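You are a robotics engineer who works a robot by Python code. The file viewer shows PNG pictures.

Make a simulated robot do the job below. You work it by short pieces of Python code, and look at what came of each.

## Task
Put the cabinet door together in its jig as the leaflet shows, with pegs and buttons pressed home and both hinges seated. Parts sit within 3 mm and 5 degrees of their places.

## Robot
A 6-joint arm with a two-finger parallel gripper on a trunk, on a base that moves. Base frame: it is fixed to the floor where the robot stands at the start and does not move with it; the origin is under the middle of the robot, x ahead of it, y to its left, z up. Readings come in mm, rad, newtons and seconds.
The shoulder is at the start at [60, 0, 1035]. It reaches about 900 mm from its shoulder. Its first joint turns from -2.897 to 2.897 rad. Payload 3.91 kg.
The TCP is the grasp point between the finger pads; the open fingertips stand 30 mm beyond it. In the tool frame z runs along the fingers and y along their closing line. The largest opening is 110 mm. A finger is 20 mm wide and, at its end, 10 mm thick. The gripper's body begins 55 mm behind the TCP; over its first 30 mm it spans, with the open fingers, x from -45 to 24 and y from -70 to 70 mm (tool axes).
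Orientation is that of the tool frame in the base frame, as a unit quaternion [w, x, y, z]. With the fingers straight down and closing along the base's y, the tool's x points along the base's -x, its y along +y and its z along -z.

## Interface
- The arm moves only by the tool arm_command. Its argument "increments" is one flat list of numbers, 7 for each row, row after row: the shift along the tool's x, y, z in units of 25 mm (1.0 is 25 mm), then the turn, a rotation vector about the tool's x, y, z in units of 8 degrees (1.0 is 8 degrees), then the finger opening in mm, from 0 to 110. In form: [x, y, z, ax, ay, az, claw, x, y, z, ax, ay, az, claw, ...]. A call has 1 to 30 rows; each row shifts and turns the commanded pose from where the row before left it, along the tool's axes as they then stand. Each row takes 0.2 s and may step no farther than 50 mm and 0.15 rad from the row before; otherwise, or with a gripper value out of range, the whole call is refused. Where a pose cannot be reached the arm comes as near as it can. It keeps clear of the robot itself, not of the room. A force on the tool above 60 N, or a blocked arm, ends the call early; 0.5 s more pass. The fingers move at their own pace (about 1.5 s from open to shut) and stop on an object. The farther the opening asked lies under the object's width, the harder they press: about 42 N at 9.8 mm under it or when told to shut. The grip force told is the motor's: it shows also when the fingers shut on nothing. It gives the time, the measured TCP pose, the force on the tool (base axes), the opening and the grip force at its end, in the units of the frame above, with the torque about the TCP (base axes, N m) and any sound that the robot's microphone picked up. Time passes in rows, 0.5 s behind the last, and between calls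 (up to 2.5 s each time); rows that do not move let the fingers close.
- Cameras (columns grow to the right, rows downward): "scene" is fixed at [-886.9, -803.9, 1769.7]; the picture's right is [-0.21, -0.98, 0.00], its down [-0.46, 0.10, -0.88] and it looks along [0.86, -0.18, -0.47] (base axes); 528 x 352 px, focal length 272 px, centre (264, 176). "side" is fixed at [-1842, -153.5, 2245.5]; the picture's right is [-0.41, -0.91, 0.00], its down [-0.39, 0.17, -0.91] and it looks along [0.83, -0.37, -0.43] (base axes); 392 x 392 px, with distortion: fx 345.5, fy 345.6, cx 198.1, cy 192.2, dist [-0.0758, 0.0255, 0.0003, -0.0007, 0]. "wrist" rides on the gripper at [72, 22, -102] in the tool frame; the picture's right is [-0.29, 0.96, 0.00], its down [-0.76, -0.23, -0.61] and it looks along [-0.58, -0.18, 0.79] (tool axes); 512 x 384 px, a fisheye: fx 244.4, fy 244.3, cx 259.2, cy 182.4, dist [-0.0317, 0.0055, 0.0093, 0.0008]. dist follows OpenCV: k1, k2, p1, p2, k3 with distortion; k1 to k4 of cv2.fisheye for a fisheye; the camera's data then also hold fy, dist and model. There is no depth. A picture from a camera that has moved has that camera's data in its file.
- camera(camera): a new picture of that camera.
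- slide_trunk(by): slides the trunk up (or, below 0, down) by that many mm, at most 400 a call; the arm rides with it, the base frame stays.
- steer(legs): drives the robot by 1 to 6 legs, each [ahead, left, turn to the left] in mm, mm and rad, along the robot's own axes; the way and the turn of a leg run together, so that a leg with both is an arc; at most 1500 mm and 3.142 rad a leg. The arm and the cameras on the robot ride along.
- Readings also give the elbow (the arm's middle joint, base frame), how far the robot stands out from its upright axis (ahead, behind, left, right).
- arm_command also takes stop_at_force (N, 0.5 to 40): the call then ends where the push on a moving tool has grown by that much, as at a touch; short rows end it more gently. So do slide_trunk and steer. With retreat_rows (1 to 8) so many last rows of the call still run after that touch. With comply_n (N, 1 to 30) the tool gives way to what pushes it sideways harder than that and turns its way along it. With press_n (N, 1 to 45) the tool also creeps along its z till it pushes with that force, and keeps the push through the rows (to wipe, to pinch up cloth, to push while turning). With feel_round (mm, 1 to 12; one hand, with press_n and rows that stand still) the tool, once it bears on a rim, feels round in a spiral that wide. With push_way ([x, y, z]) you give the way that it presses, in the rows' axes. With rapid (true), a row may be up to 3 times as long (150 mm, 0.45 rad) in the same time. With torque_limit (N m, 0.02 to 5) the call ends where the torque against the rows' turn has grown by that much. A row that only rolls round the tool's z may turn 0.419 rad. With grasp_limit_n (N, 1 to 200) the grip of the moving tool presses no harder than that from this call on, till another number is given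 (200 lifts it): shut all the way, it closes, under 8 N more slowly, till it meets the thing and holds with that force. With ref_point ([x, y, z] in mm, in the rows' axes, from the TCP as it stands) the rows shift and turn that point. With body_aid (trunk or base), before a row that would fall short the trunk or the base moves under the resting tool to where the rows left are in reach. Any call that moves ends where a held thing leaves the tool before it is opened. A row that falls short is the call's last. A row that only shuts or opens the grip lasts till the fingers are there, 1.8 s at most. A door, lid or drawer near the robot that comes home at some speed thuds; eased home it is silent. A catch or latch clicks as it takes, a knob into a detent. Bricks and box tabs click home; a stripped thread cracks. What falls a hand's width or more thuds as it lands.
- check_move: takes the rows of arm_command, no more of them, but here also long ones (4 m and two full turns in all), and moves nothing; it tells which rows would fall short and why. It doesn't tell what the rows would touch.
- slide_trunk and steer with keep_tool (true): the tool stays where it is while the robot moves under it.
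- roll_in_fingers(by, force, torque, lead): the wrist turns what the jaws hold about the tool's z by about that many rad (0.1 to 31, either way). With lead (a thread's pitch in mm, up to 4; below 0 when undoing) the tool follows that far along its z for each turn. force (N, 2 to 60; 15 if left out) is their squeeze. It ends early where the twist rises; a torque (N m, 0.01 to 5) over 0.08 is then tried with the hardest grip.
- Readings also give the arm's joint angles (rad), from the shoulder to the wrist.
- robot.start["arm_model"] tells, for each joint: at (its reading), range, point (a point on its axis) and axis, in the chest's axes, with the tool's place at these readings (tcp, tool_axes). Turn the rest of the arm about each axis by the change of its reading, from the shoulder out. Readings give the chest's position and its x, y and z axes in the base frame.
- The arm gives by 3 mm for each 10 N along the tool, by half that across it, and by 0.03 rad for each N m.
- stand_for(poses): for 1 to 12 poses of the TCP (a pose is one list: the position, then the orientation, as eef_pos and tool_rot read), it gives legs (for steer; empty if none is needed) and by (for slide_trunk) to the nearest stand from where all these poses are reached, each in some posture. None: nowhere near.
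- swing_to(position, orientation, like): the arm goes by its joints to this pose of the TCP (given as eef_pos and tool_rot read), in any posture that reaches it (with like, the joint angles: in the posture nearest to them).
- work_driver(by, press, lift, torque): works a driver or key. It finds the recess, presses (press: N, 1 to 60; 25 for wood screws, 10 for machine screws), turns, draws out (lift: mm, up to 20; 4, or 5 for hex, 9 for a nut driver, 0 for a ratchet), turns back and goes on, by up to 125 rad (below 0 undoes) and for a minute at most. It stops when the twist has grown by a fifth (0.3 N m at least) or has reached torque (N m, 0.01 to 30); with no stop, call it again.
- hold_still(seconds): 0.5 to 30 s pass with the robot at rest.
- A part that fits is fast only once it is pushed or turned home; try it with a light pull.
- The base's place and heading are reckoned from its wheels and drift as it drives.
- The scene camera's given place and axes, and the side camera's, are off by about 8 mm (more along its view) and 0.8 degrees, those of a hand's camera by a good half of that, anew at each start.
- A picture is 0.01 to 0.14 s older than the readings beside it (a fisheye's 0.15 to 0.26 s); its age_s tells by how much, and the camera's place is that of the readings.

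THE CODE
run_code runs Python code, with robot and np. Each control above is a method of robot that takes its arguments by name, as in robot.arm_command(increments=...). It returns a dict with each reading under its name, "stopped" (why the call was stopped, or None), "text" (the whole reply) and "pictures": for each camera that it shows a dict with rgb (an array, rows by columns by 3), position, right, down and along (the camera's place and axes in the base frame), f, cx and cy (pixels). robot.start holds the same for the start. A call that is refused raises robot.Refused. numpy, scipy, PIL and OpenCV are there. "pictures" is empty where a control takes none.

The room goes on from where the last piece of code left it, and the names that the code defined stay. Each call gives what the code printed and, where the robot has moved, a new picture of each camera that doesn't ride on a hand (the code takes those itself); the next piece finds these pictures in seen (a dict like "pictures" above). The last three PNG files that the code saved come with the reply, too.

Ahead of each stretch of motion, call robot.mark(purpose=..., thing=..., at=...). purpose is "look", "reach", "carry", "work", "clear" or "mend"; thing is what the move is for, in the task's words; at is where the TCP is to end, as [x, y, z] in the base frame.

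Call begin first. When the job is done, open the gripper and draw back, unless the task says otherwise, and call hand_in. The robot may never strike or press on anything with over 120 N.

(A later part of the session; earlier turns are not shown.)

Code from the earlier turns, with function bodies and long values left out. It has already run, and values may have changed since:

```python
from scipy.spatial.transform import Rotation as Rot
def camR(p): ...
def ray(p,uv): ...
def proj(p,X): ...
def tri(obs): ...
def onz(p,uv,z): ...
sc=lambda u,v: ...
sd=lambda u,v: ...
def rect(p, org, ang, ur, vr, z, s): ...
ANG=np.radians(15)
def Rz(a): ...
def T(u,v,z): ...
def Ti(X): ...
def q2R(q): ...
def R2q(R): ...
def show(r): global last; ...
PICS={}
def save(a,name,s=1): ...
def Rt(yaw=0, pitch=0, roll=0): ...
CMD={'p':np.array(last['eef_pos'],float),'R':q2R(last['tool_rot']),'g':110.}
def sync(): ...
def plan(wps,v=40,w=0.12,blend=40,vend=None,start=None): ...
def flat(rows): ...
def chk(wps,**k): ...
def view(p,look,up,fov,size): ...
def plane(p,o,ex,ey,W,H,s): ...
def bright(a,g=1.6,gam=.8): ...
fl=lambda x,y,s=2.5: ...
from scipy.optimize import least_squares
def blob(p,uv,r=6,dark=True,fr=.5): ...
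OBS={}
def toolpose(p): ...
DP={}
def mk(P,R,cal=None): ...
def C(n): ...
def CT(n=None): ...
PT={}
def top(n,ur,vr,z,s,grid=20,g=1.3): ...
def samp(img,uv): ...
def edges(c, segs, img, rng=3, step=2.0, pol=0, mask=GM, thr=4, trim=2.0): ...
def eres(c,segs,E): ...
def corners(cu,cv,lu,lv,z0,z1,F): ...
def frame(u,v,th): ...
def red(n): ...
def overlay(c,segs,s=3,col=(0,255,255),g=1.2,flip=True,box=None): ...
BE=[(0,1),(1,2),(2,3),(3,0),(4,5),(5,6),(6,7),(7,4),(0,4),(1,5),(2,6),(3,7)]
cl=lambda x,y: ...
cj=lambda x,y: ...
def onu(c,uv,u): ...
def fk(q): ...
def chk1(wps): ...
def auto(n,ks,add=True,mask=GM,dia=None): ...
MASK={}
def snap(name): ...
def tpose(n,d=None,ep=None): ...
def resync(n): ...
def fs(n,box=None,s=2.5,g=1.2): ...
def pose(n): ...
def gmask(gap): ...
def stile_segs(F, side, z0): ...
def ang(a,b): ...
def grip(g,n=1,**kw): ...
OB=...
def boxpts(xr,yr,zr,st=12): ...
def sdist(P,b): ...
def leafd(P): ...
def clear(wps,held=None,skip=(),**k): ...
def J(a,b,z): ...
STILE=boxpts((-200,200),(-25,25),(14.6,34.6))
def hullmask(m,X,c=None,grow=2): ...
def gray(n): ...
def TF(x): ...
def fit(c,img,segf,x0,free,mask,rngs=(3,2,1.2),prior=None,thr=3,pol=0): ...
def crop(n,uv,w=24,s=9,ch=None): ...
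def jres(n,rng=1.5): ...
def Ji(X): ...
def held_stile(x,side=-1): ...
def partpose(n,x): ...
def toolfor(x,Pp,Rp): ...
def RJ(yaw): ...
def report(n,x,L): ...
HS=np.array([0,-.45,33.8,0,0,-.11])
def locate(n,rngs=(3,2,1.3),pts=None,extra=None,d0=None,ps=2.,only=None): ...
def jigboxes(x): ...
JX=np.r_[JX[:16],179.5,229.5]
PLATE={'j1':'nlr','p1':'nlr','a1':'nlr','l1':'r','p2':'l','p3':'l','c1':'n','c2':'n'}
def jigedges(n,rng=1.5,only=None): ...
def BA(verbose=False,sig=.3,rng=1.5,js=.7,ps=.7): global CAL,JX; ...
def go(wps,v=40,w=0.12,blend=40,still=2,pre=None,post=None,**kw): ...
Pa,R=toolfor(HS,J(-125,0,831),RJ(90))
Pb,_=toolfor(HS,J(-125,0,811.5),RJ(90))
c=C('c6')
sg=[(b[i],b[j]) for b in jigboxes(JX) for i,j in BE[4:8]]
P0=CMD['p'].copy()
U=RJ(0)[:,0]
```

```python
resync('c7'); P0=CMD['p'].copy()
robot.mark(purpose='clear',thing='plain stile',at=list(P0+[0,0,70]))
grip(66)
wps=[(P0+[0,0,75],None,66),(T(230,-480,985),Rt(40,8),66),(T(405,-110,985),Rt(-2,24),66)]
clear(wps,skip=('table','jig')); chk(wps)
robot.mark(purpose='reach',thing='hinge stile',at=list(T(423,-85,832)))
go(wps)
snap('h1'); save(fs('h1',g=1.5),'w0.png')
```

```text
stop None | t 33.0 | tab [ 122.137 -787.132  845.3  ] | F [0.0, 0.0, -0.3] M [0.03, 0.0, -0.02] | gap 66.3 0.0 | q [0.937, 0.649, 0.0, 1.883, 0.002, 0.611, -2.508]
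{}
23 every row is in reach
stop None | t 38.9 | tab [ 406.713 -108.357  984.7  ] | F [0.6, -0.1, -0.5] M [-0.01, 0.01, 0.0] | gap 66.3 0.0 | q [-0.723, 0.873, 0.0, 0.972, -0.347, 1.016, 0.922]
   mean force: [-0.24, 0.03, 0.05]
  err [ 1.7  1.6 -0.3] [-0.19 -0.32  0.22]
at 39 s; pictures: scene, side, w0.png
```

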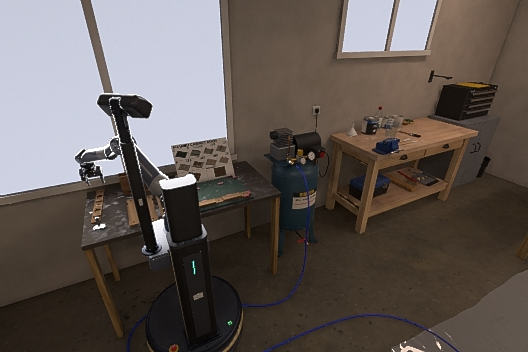

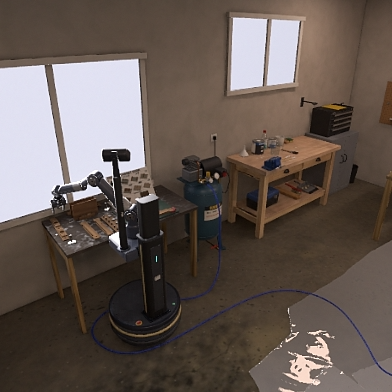

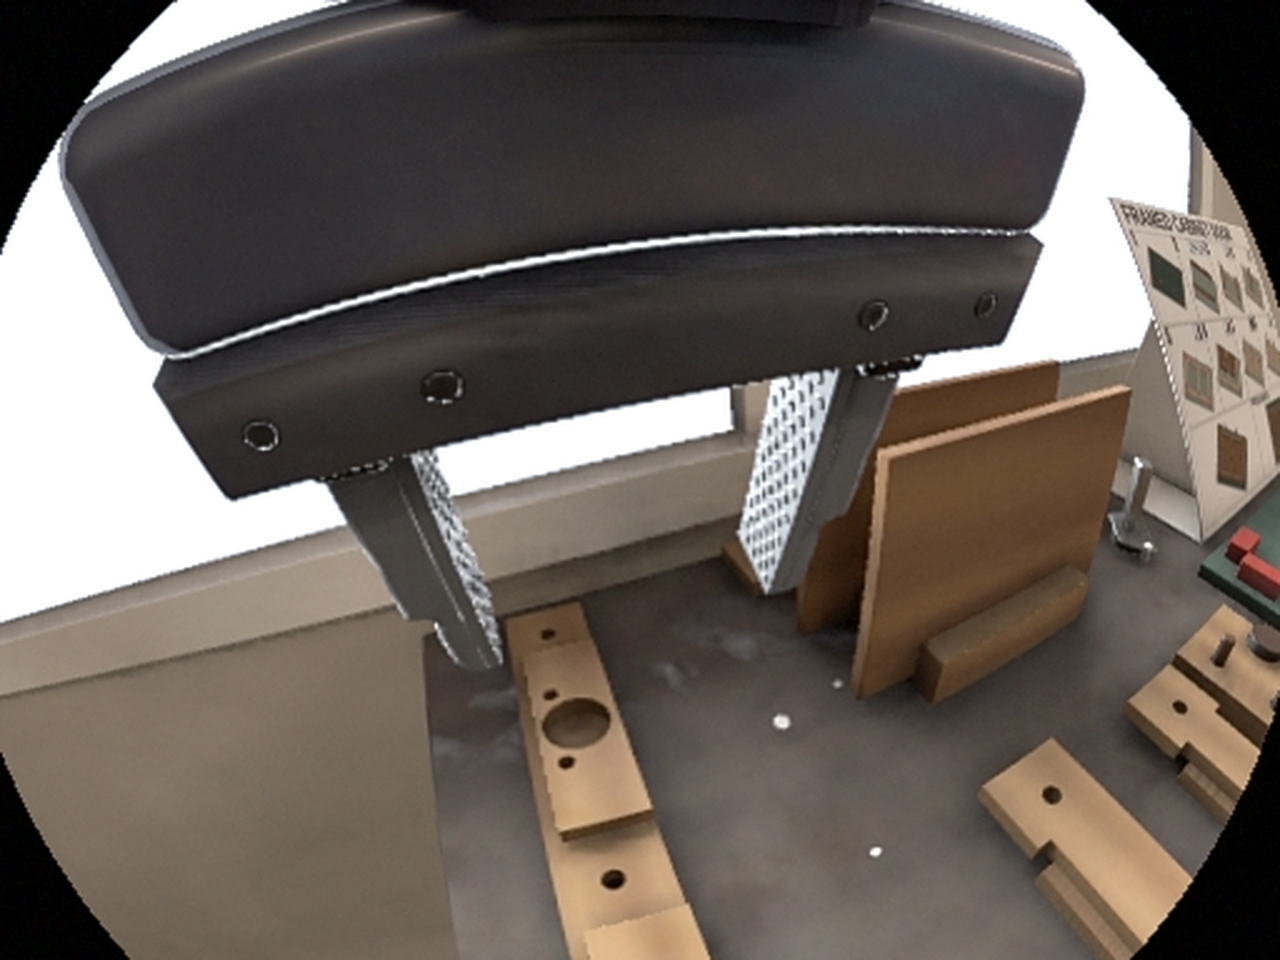

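```python
MASK['h1']=gmask(66); 
auto('h1',['hs2','ra2','m2'],mask=MASK['h1'])
c=C('h1');c3=C('p3')
OBS['hd3']={'h1':blob(PICS['h1'],fl(567,763),5)[0],'p3':blob(PICS['p3'],fl(423,506),4)[0]}
OBS['wd4']={'h1':blob(PICS['h1'],fl(837,684),3,dark=False)[0],'p3':blob(PICS['p3'],fl(645,465),3,dark=False)[0]}
JV=['j1','p1','a1','l1','p2','p3','c1','c4','c6']
BA()
print({k:Ti(PT[k]).round(1).tolist() for k in('hs1','hs2','hd1','hd2','hd3','ra1','ra2','rab','m1','m2','mb1','mb2','wd1','wd4')})
c=C('h1');print('hs3',Ti(onz(c,blob(PICS['h1'],fl(548,634),5)[0],PT['hs2'][2])),'hd4',Ti(onz(c,blob(PICS['h1'],fl(550,694),4)[0],PT['hs2'][2]+10)))
def prof(n,uv):
    c=C(n);d=ray(c,uv)[0]@RJ(0);o=Ji(c['position']);return o[[0,2]]+[JX[0],0],d[[0,2]]/np.linalg.norm(d[[0,2]])
def inter(L):
    A=np.zeros((2,2));b=np.zeros(2)
    for o,d in L: M=np.eye(2)-np.outer(d,d);A+=M;b+=M@o
    X=np.linalg.solve(A,b);return X.round(0),[round(float(d[0]*(X-o)[1]-d[1]*(X-o)[0]),1) for o,d in L]
save(np.hstack([fs('g1',(440,230,512,330),8,1.5),fs('p3',(440,170,512,270),8,1.5),fs('h1',(440,80,512,180),8,1.5)]),'w0.png')
print('table far edge',prof('h1',fl(650,578)), Ti(onz(c,[fl(650,578),fl(428,632)],798.8)))
```

```text
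hs2 [-0.72 -0.26] mm [-0.57 -0.63] dia 9.5
ra2 [-1.36  0.36] mm [-0.7 -1.8] dia 9.1
m2 [-0.8   0.24] mm [-0.63 -1.56] dia 8.3
cal [ 0.528 -2.873 -2.82  -0.871  0.526 -0.178] sd [0.414 0.384 0.739 0.05  0.051 0.051] cost 73 1542
jig [ 247.02 -783.26    1.04  812.36   15.94    7.08  200.43  150.42   99.29   19.76   19.18   39.79   39.11   87.46  199.85  149.94  180.11  229.63] sd [0.478 0.454 0.064 0.803]
ep {0: array([1.146, 0.753, 0.037])}
{'a1': [0.32, -0.22, -0.85, 0.01, 0.02, -0.07], 'c1': [-0.02, -0.93, -0.36, -0.01, 0.01, -0.01], 'c4': [-0.15, -0.73, 0.13, 0.01, 0.03, 0.01], 'c6': [0.03, 0.16, -0.29, 0.01, 0.02, 0.01], 'g1': [0.47, 0.28, 0.06, 0.05, 0.02, -0.03], 'h1': [0.3, 0.59, -0.37, 0.02, -0.0, 0.0], 'j1': [-2.05, -0.54, -0.16, -0.04, -0.01, 0.04], 'l1': [1.47, 0.19, 0.24, -0.01, -0.03, 0.0], 'p1': [-0.51, 0.34, -0.21, -0.08, 0.01, 0.05], 'p2': [0.31, 0.24, 1.1, -0.05, -0.0, -0.03], 'p3': [-0.8, 0.32, 1.67, 0.03, 0.01, 0.02]}
{'hs1': [247.8, -78.4, 809.4], 'hs2': [422.6, -84.5, 810.1], 'hd1': [311.4, -74.5, 819.2], 'hd2': [359.2, -76.4, 820.0], 'hd3': [488.5, -80.4, 817.2], 'ra1': [112.2, -276.4, 819.4], 'ra2': [362.2, -272.4, 819.9], 'rab': [237.0, -265.1, 819.6], 'm1': [101.7, -381.4, 819.4], 'm2': [351.7, -380.6, 820.1], 'mb1': [186.8, -371.9, 819.7], 'mb2': [266.7, -389.7, 820.0], 'wd1': [163.3, -339.5, 800.9], 'wd4': [493.2, -232.6, 801.1]}
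hs3 [[597.942 -90.486 810.126]] hd4 [[534.439 -82.104 820.126]]
table far edge (array([ 311.866, 1050.082]), array([ 0.807, -0.591])) [[ 643.585 -171.042  798.8  ]
 [ 646.779   -8.919  798.8  ]]
at 39 s; pictures: w0.png
```

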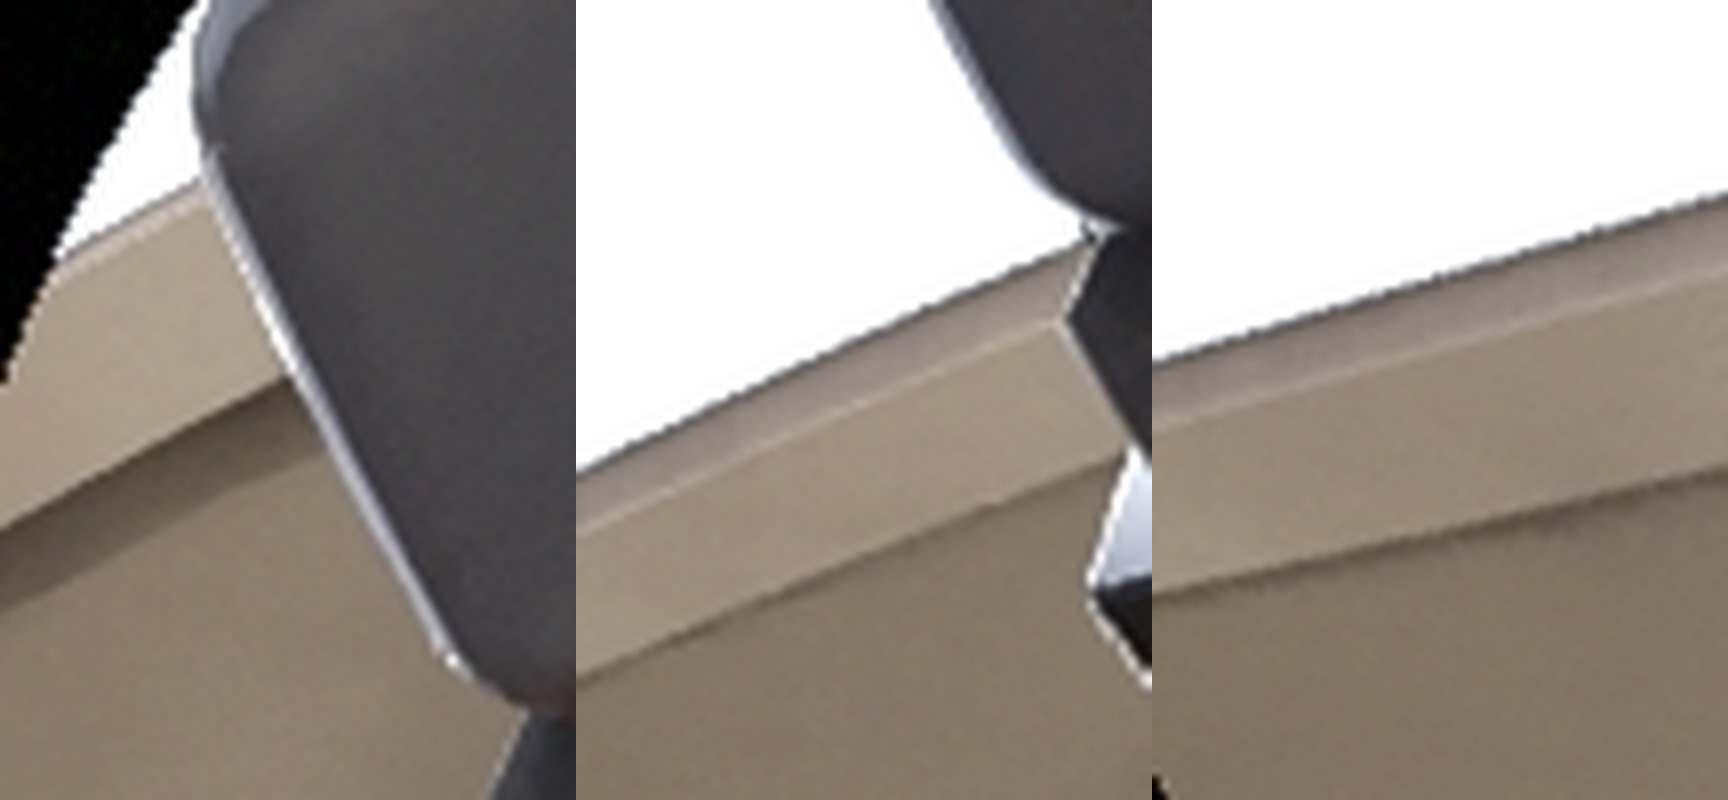

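```python
cp=lambda k,y1,x,y:(511-((x-576*k+.5)/8-.5),y1-1-((y+.5)/8-.5))
for nm,a,b,d in(('glass',(130,220),(800,370),(1400,288)),('top',(130,237),(800,425),(1400,360)),('bottom',(130,460),(800,585),(1400,540))):
    print(nm,inter([prof('g1',cp(0,330,*a)),prof('p3',cp(1,270,*b)),prof('h1',cp(2,180,*d))]))
print('u in jig-aligned axes: rail3 hole',Ji(T(605.8,-496,819))[0]+JX[0],'panel2 back',Ji(T(548.6,-438,819))[0]+JX[0])
save(fs('h1',(0,90,230,260),6,1.6),'w0.png')
```

```text
glass (array([699., 875.]), [0.3, 1.5, -1.8])
top (array([663., 876.]), [-0.0, -0.2, 0.2])
bottom (array([662., 826.]), [0.1, 1.0, -1.1])
u in jig-aligned axes: rail3 hole 610.9686752370643 panel2 back 554.8337448897529
at 39 s; pictures: w0.png
```

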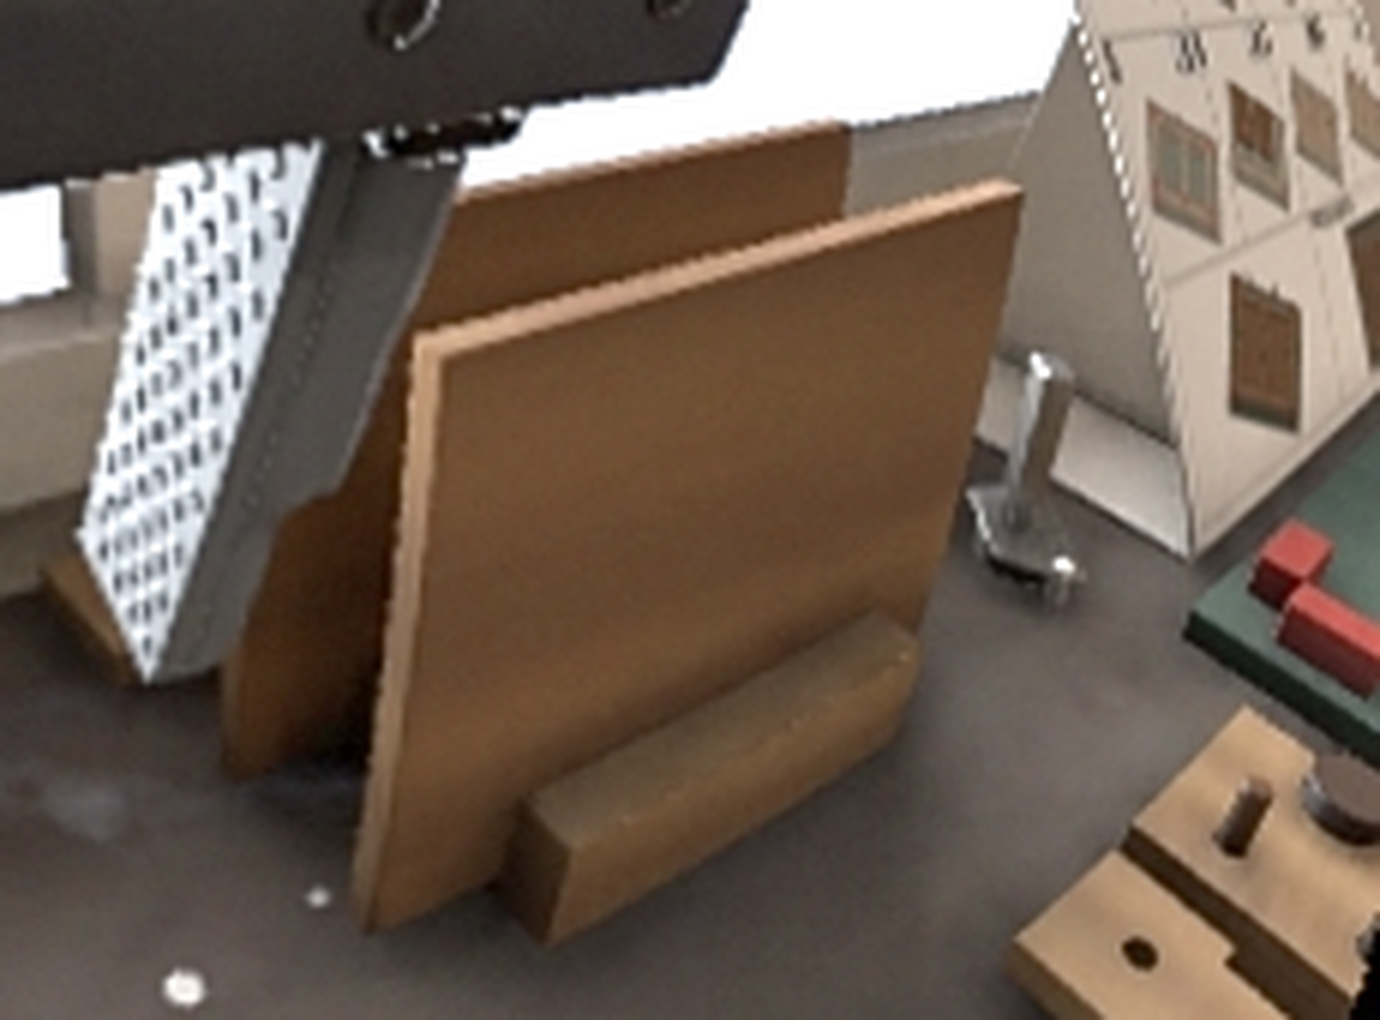

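```python
OB['wall']=((690,900),(-1300,200),(0,2000)); OB['sill']=((652,900),(-1300,200),(824,878)); OB['mullion']=((652,900),(-350,-270),(824,2000))
resync('h1')
G=T(422.7,-84.5,833); RG=Rt(-1.98)
wps=[(G+[0,0,55],RG,66),(G,RG,66)]
clear(wps,skip=('table',)); chk(wps)
go(wps,v=30)
snap('h2'); MASK['h2']=gmask(66); print(pose('h2'))
x=fit(CT('h2'),gray('h2'),lambda x:held_stile(x,1),[0,0,32.8,0,0,0,0,17,25.4],[0,1,2,5,7,8],MASK['h2'])
save(fs('h2'),'w0.png')
```

```text
{}
7 every row is in reach
stop None | t 41.0 | tab [420.925 -85.455 835.   ] | F [0.6, -0.2, -0.4] M [0.02, -0.01, -0.02] | gap 66.3 0.0 | q [-0.642, 1.325, 0.0, 0.496, 0.003, 1.325, 0.707]
   mean force: [-0.37, 0.13, -0.04]
  err [-1.8 -1.   2. ] [-0.15  0.33 -0.39]
(array([420.74, -85.3 , 834.66]), 'yaw', np.float64(-2.33), 'zaxis deg', array([-0.43, -0.1 ]))
fit [-0.88  1.56 34.16  0.    0.    0.32  0.   16.85 25.5 ] sd [0.06 0.03 0.08 0.03 0.03 0.04] n 315 med 0.11 {0: (68, -0.0), 1: (54, -0.01), 2: (58, -0.02), 3: (20, 0.12), 4: (7, -0.38), 5: (8, 0.13), 6: (38, 0.01), 7: (32, 0.21), 8: (30, -0.24)}
at 41 s; pictures: scene, side, w0.png
```

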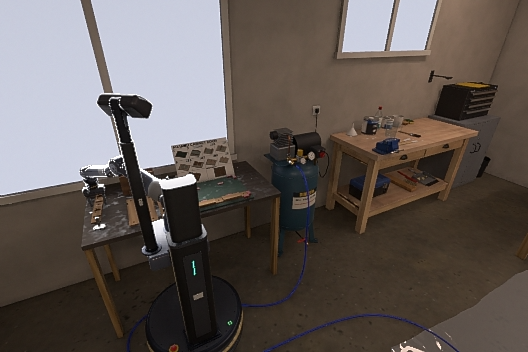

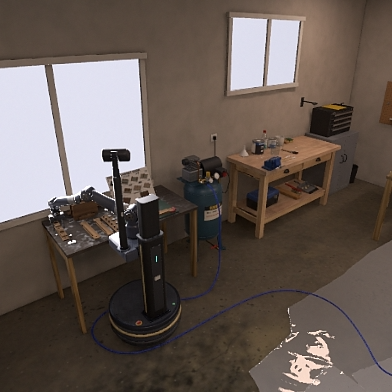

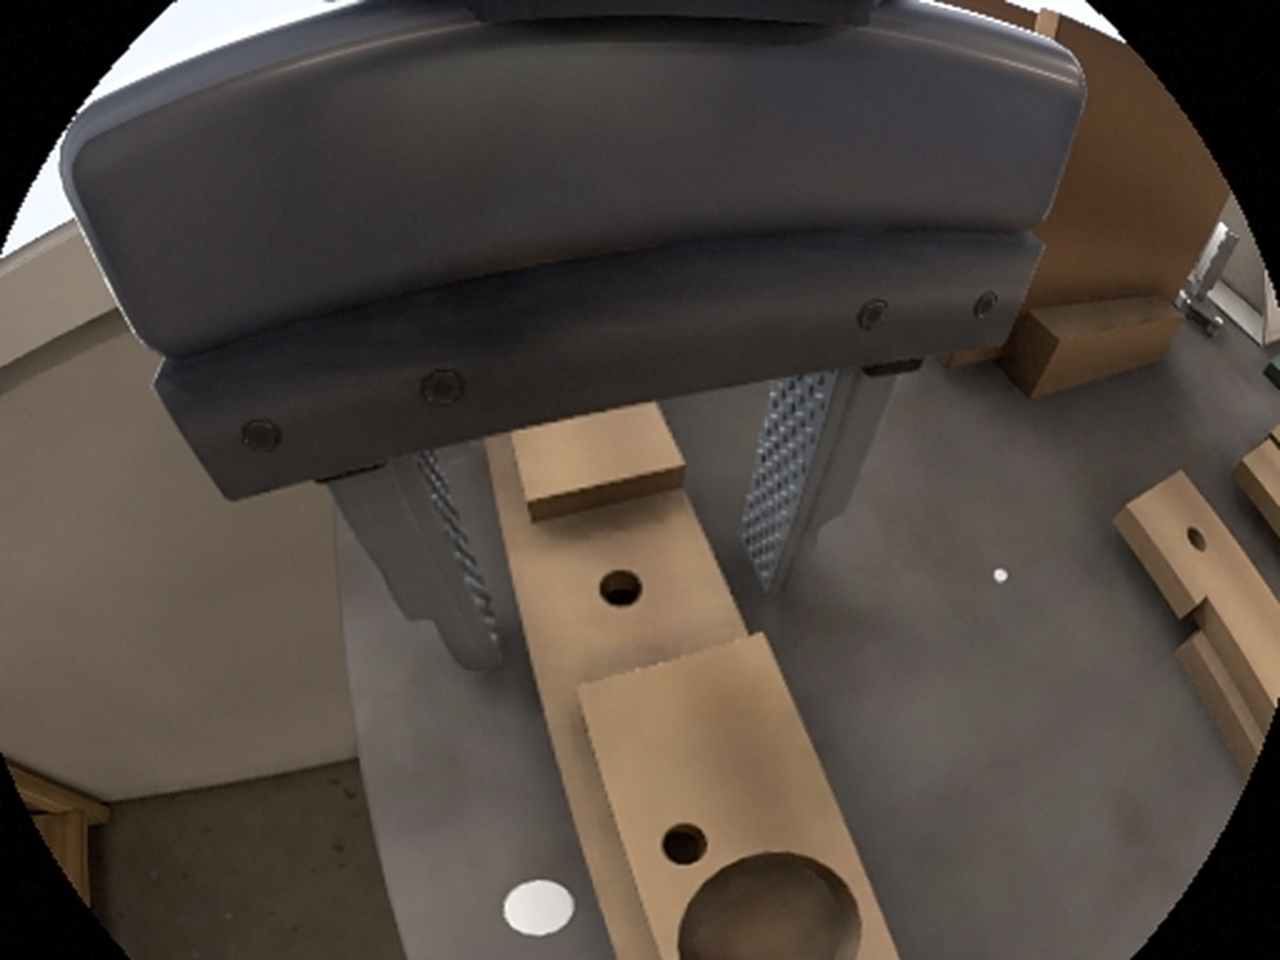

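```python
show(robot.arm_command(increments=[0,1.5/25,1.2/25,0,0,0,60, 0,0,0,0,0,0,36, 0,0,0,0,0,0,36])); CMD['g']=36.
CMD['p']=CMD['p']+CMD['R']@[0,1.5,1.2]
snap('h3'); print(pose('h3'))
HH=fit(CT('h3'),gray('h3'),lambda x:held_stile(x,1),[0,0,32.8,0,-.3,0,0,17,25.4],[0,1,2,4,5,7,8],gmask(49.4))
HH=fit(CT('h3'),gray('h3'),lambda x:held_stile(x,1),[0,0,32.8,0,-.4,0,0,17,25.4],[0,1,2,5,7,8],gmask(49.4))
wps=[(T(421,-84,900),Rt(-2)),(T(385,-95,950),Rt(5)),(T(300,-260,960),Rt(55)),(T(335,-600,950),Rt(88)),(J(125,0,895),Rt(90+JX[2]))]
clear(wps,STILE,skip=('table',)); chk(wps)
```

```text
stop None | t 41.9 | tab [420.461 -85.642 832.3  ] | F [-0.6, 0.7, 0.8] M [0.0, 0.06, -0.01] | gap 49.7 42.1 | q [-0.642, 1.325, 0.0, 0.499, 0.005, 1.318, 0.705]
(array([420.98, -86.02, 832.49]), 'yaw', np.float64(-2.37), 'zaxis deg', array([-0.32,  0.1 ]))
fit [-0.16 -0.04 32.75  0.   -0.51  0.1   0.   16.94 25.19] sd [0.08 0.04 0.16 0.14 0.04 0.03 0.08] n 296 med 0.08 {0: (67, -0.01), 1: (55, 0.01), 2: (57, 0.01), 4: (7, 0.06), 5: (8, 0.02), 6: (39, -0.03), 7: (32, 0.16), 8: (31, -0.21)}
fit [-0.2  -0.06 32.87  0.   -0.4   0.08  0.   16.94 25.25] sd [0.05 0.03 0.07 0.03 0.03 0.04] n 297 med 0.08 {0: (68, -0.01), 1: (55, -0.0), 2: (57, 0.02), 4: (7, 0.01), 5: (8, 0.06), 6: (39, -0.03), 7: (32, 0.17), 8: (31, -0.22)}
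{('held', 'hingeA'): (7, [390.0, -96.0, 941.0]), ('held', 'tray'): (23, [360.0, -721.0, 913.0]), ('held', 'jig'): (25, [372.0, -781.0, 895.0]), ('held', 'sill'): (29, [422.0, -83.0, 848.0])}
26 every row is in reach
at 42 s; pictures: scene, side
```

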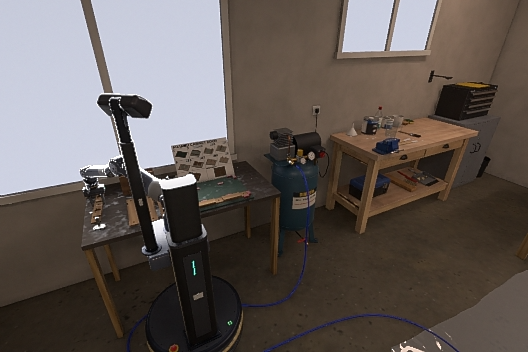

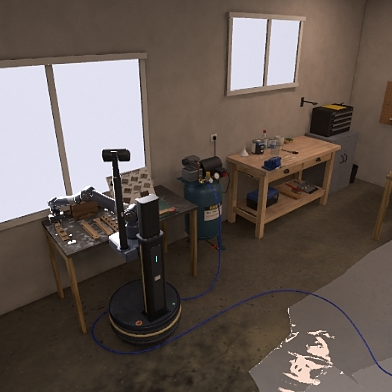

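```python
HH=np.array([-.2,-.1,32.8,0,-.4,.08])
P,R=toolfor(HH,J(125,0,835),RJ(90))
wps=[(T(421,-84,920),Rt(-2)),(T(388,-95,968),Rt(5)),(T(300,-260,968),Rt(55)),(T(335,-600,955),Rt(88)),(P+[0,0,45],R),(P,R)]
clear(wps,STILE,skip=('table','jig'))
robot.mark(purpose='carry',thing='hinge stile',at=list(J(125,0,845.3)))
go(wps,v=42,w=.11)
def held_mask(x,side):
    b=(-17,25) if side<0 else (-25,17)
    return hullmask(gmask(49.4),[TF(x)(*q) for q in boxpts((-120,150),(-25,25),(0,10),2)]+[TF(x)(*q) for q in boxpts((-120,150),b,(10,20),2)],grow=1)
snap('d1'); MASK['d1']=held_mask(HH,1); PLATE['d1']='n'; print(pose('d1'))
x=fit(CT('d1'),gray('d1'),lambda x:held_stile(x,1),[0,0,32.8,0,-.4,0,0,17,25.4],[0,1,2,5,7,8],gmask(49.4))
locate('d1',d0=[0,0,0,0,0,0]); report('d1',HH,200)
save(overlay(C('d1'),[(b[i],b[j]) for b in jigboxes(JX) for i,j in BE[4:8]],3),'w0.png')
```

```text
{('held', 'hingeA'): (21, [403.0, -90.0, 946.0]), ('held', 'sill'): (29, [422.0, -83.0, 856.0])}
stop None | t 48.4 | tab [ 366.098 -782.31   864.8  ] | F [-0.1, 0.6, -1.1] M [0.03, 0.0, 0.02] | gap 49.7 41.9 | q [0.569, 0.937, 0.0, 1.19, -0.005, 1.018, -2.124]
   mean force: [-0.03, 0.17, -1.75]
  err [-5.8 -1.4 -3. ] [ 0.18  0.41 -0.37]
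(array([ 366.43, -781.46,  865.36]), 'yaw', np.float64(90.54), 'zaxis deg', array([-0.33, -0.14]))
fit [-0.19 -0.09 32.78  0.   -0.4   0.08  0.   17.09 25.26] sd [0.06 0.03 0.08 0.03 0.03 0.05] n 297 med 0.1 {0: (68, 0.0), 1: (55, 0.02), 2: (57, 0.01), 4: (7, 0.04), 5: (8, -0.04), 6: (39, -0.03), 7: (32, 0.25), 8: (31, -0.4)}
d1 DP [ 0.76 -1.87  2.45 -0.29 -0.07  0.33] sd [0.15 0.17 0.5  0.15 0.11 0.05]
d1 {(3, 4, 7): (10, 0.81), (3, 5, 4): (4, -0.25), (3, 6, 5): (10, 0.18), (3, 7, 6): (4, 0.07), (4, 4, 7): (4, 0.99), (4, 5, 4): (10, -0.05), (4, 6, 5): (3, 0.22), (4, 7, 6): (10, 0.14), (5, 4, 7): (13, -0.3), (5, 5, 4): (6, 0.23), (5, 6, 5): (13, 0.11), (5, 7, 6): (4, 0.12), (8, 4, 7): (11, 0.1), (8, 7, 6): (10, -0.04)}
part in jig [[119.2, -202.43, 835.12], [119.54, -2.43, 835.0], [119.88, 197.57, 834.89]]
at 48 s; pictures: scene, side, w0.png
```

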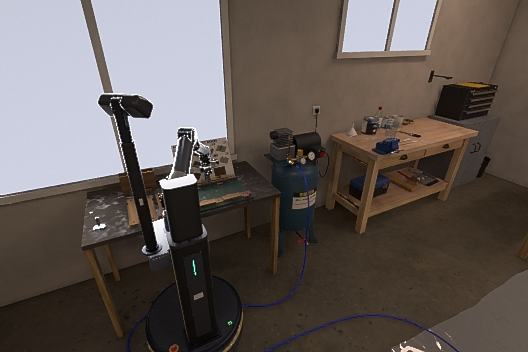

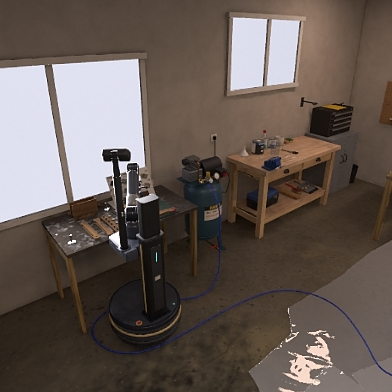

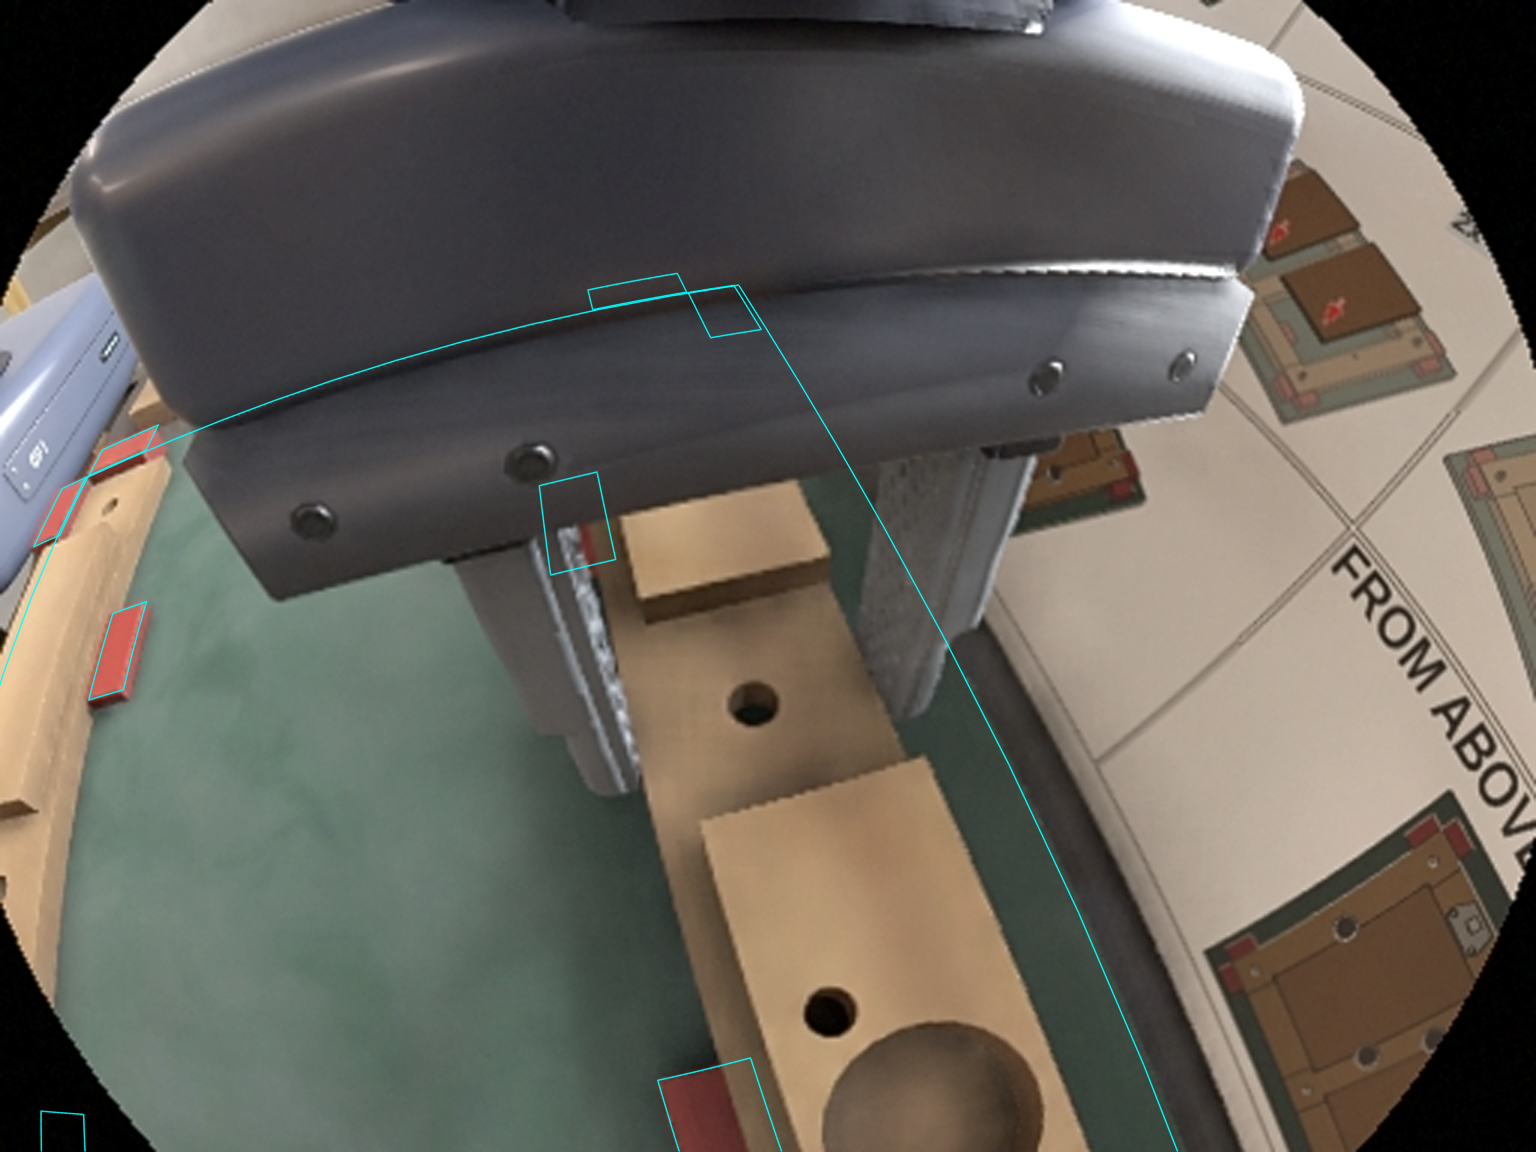

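```python
def locate(n,rngs=(3,2,1.3),d0=None,ps=2.,only=None,drop=(),holes=(),rs=.06,zs=.7):
    if d0 is not None: DP[n]=np.array(d0,float)
    d00=DP.get(n,np.zeros(6)).copy()
    for rng in rngs:
        I,E=jigedges(n,rng,only); k=np.array([tuple(i) not in drop for i in I.tolist()],bool); I,E=I[k],E[k]
        B=np.array(jigboxes(JX)); A=B[I[:,0],I[:,1]];Y=A+(B[I[:,0],I[:,2]]-A)*E[:,1:2]
        def f(d):
            c=mk(*tpose(n,d)); r=((proj(c,Y)-E[:,2:4])*E[:,4:6]).sum(1)/.6; r=np.sign(r)*np.sqrt(np.log1p(r*r))
            return np.r_[r,np.ravel([(proj(c,X)[0]-uv)/.2 for X,uv in holes]),(d-d00)/[ps,ps,zs,rs,rs,rs]]
        s=least_squares(f,DP.get(n,np.zeros(6))); DP[n]=s.x
    print(n,'DP',DP[n].round(2),'sd',np.sqrt(np.diag(np.linalg.inv(s.jac.T@s.jac))).round(2)); jres(n)
PLATE['d1']='f'
locate('d1',d0=[0,0,0,0,0,0],drop=[(3,4,7),(4,4,7),(3,6,5),(4,7,6),(4,5,4),(5,4,7)]); report('d1',HH,200)
c=C('d1'); print('plain stile hole',Ji(onz(c,blob(PICS['d1'],(511-110/3,383-505/3),4)[0],822.4)))
S=stile_segs(lambda a,b,z:J(-125-b,a,z),-1,812.4)
save(overlay(c,[(b[i],b[j]) for b in jigboxes(JX) for i,j in BE[4:8]]+S,8,box=(420,60,512,260)),'w0.png')
save(overlay(c,[(b[i],b[j]) for b in jigboxes(JX) for i,j in BE[4:8]],6,box=(100,0,330,240),g=2),'w1.png')
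```

```text
d1 DP [ 0.72 -2.23  0.95  0.02  0.09  0.1 ] sd [0.14 0.14 0.18 0.06 0.05 0.05]
d1 {(3, 4, 7): (10, 0.63), (3, 5, 4): (4, -0.53), (3, 6, 5): (10, 0.36), (3, 7, 6): (4, 0.41), (4, 4, 7): (4, 0.85), (4, 5, 4): (10, -0.35), (4, 6, 5): (3, 0.29), (4, 7, 6): (10, 0.51), (5, 4, 7): (13, -0.79), (5, 5, 4): (6, 0.18), (5, 6, 5): (15, 0.67), (5, 7, 6): (4, 0.14), (8, 4, 7): (11, 0.51), (8, 7, 6): (10, -0.06), (12, 5, 6): (31, -0.05)}
part in jig [[118.21, -202.55, 832.42], [119.36, -2.56, 833.51], [120.51, 197.44, 834.6]]
plain stile hole [[-124.727  176.731  822.4  ]]
at 48 s; pictures: w0.png, w1.png
```

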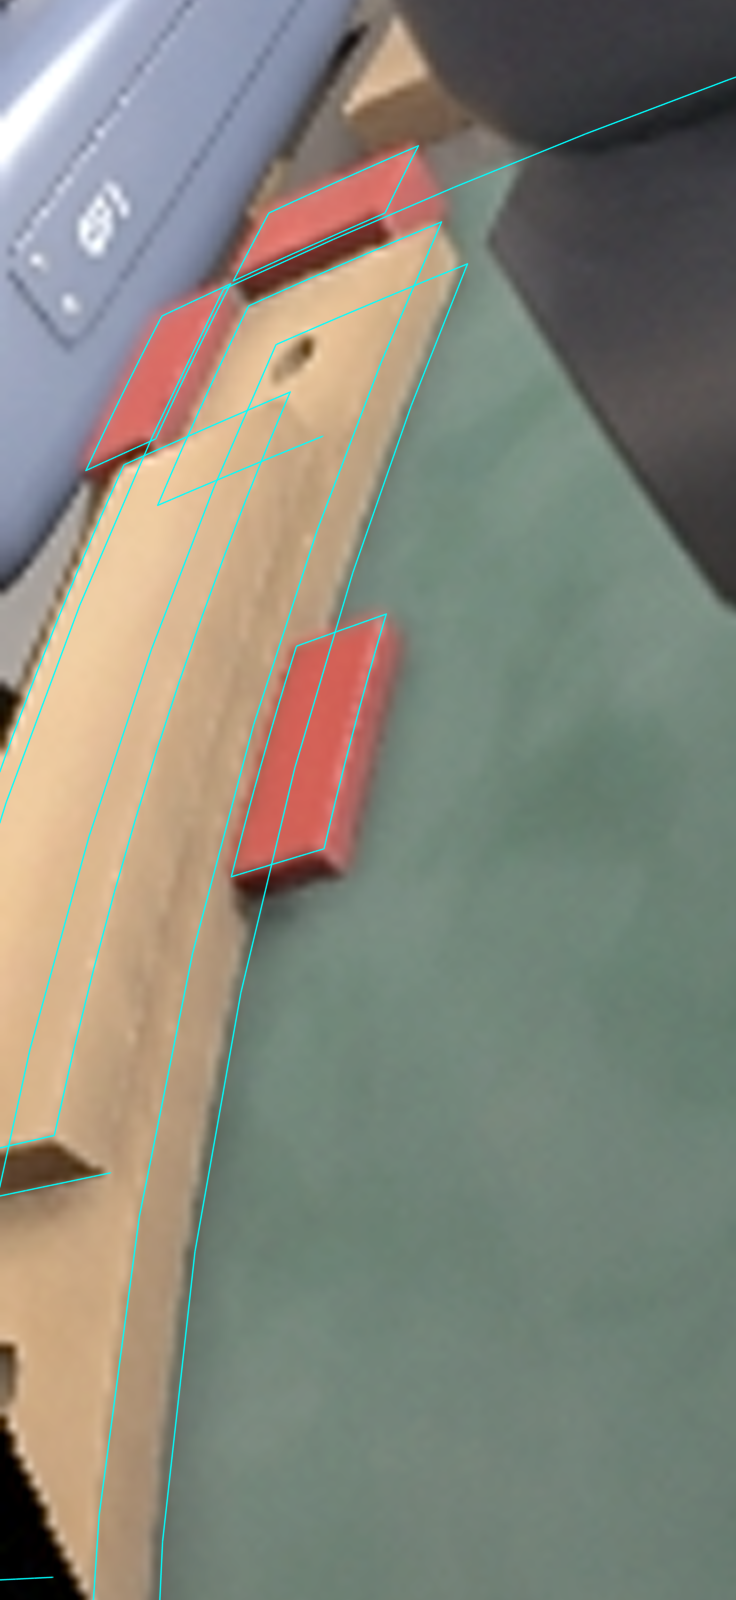

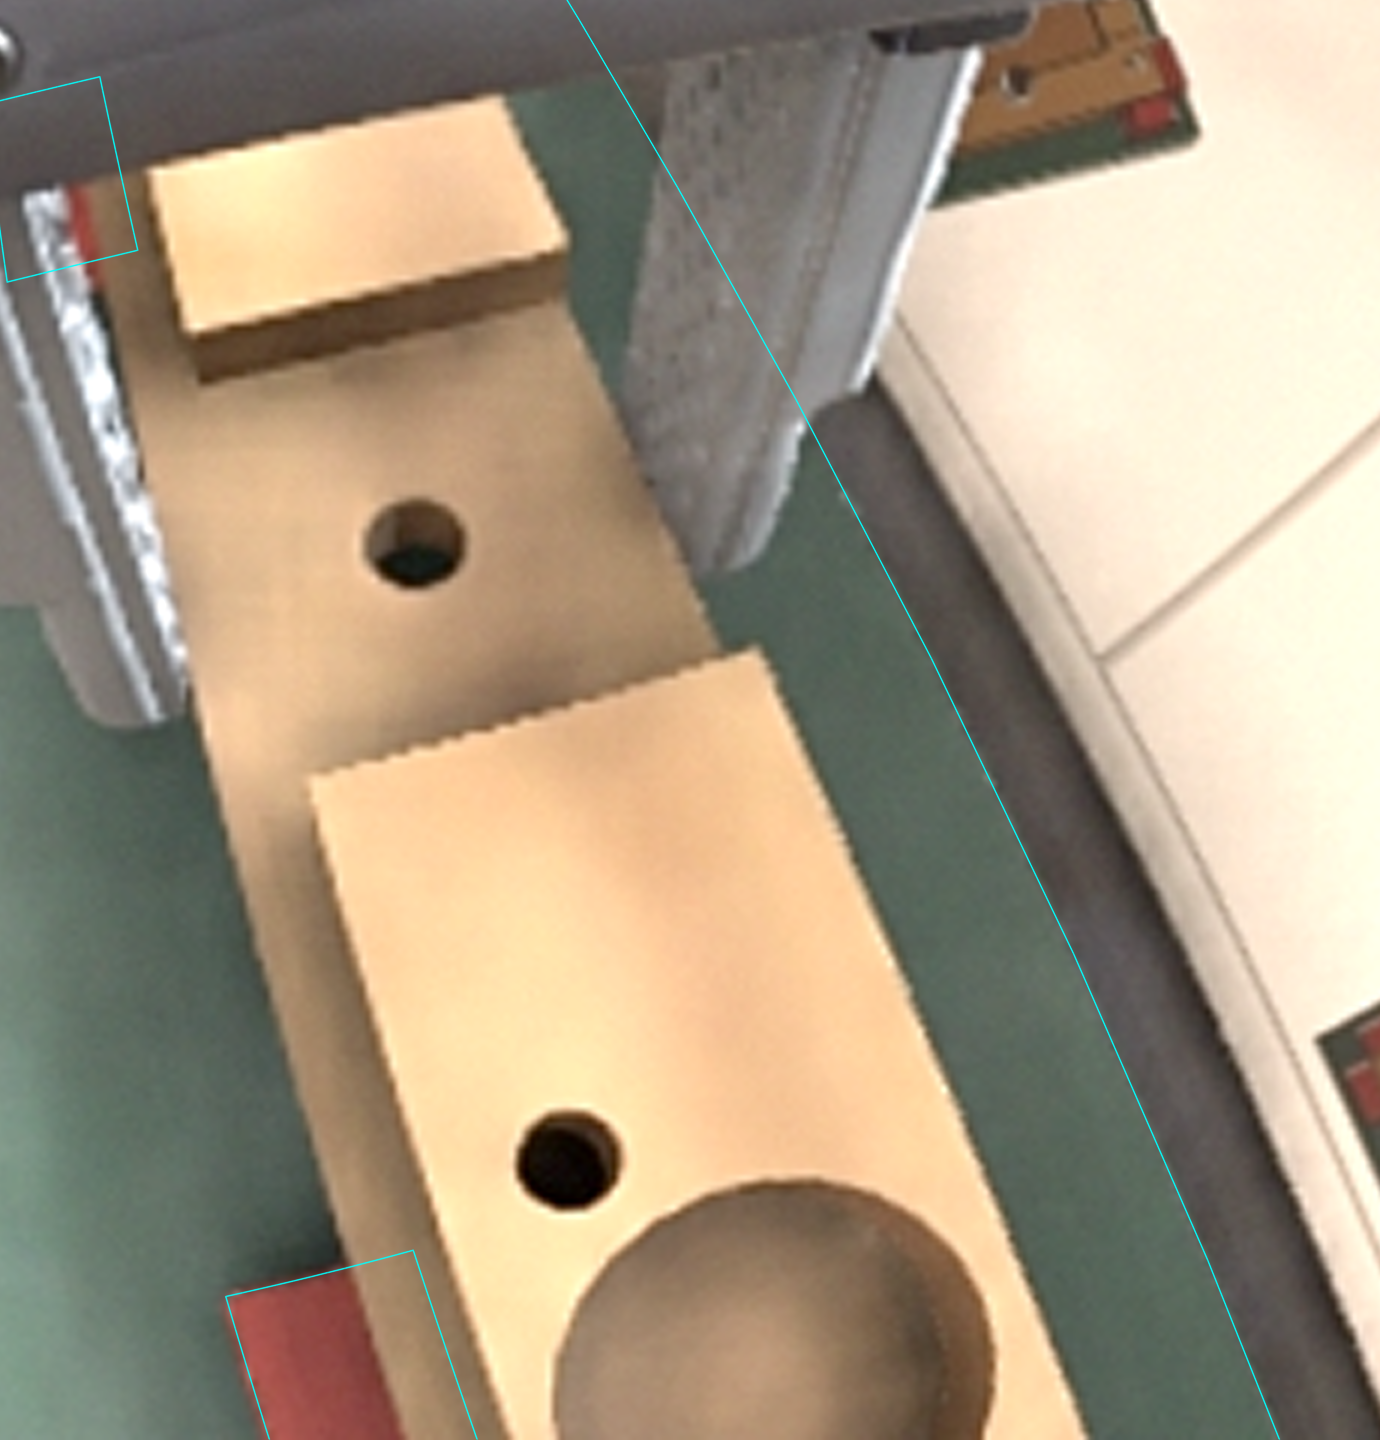

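```python
resync('d1')
P,R=toolfor(HH,J(124.6,0,831.5),RJ(90))
go([(P,R)],v=4)
snap('d2'); MASK['d2']=MASK['d1']; PLATE['d2']='f'; print(pose('d2'))
DROP=[(3,4,7),(4,4,7),(3,6,5),(4,7,6),(4,5,4),(5,4,7),(5,6,5)]
locate('d2',d0=DP['d1'],drop=DROP); report('d2',HH,200)
save(overlay(C('d2'),[(b[i],b[j]) for b in jigboxes(JX) for i,j in BE[4:8]],4,box=(100,0,512,260),g=1.5),'w1.png')
```

```text
stop None | t 49.7 | tab [ 371.506 -779.514  865.3  ] | F [-0.2, 0.6, -2.3] M [-0.01, -0.04, 0.01] | gap 49.7 41.9 | q [0.562, 0.944, 0.0, 1.176, -0.003, 1.018, -2.126]
   mean force: [0.02, 0.2, -1.96]
  err [0.  1.5 1. ] [ 0.09 -0.09  0.14]
(array([ 372.09, -780.04,  865.65]), 'yaw', np.float64(91.06), 'zaxis deg', array([ 0.11, -0.31]))
d2 DP [ 0.32 -1.29 -0.01  0.04  0.12  0.1 ] sd [0.14 0.12 0.21 0.06 0.05 0.05]
d2 {(3, 4, 7): (10, 0.54), (3, 5, 4): (4, -0.39), (3, 6, 5): (10, 0.38), (3, 7, 6): (4, 0.3), (4, 4, 7): (4, 0.66), (4, 5, 4): (10, -0.24), (4, 6, 5): (4, 0.62), (4, 7, 6): (10, 0.38), (5, 4, 7): (14, -0.98), (5, 5, 4): (5, 0.38), (5, 6, 5): (15, 0.79), (5, 7, 6): (4, -0.12), (8, 4, 7): (8, 0.17), (8, 7, 6): (15, 0.03), (12, 5, 6): (24, -0.06)}
part in jig [[125.83, -200.32, 832.28], [125.15, -0.33, 832.84], [124.47, 199.67, 833.4]]
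at 50 s; pictures: scene, side, w1.png
```

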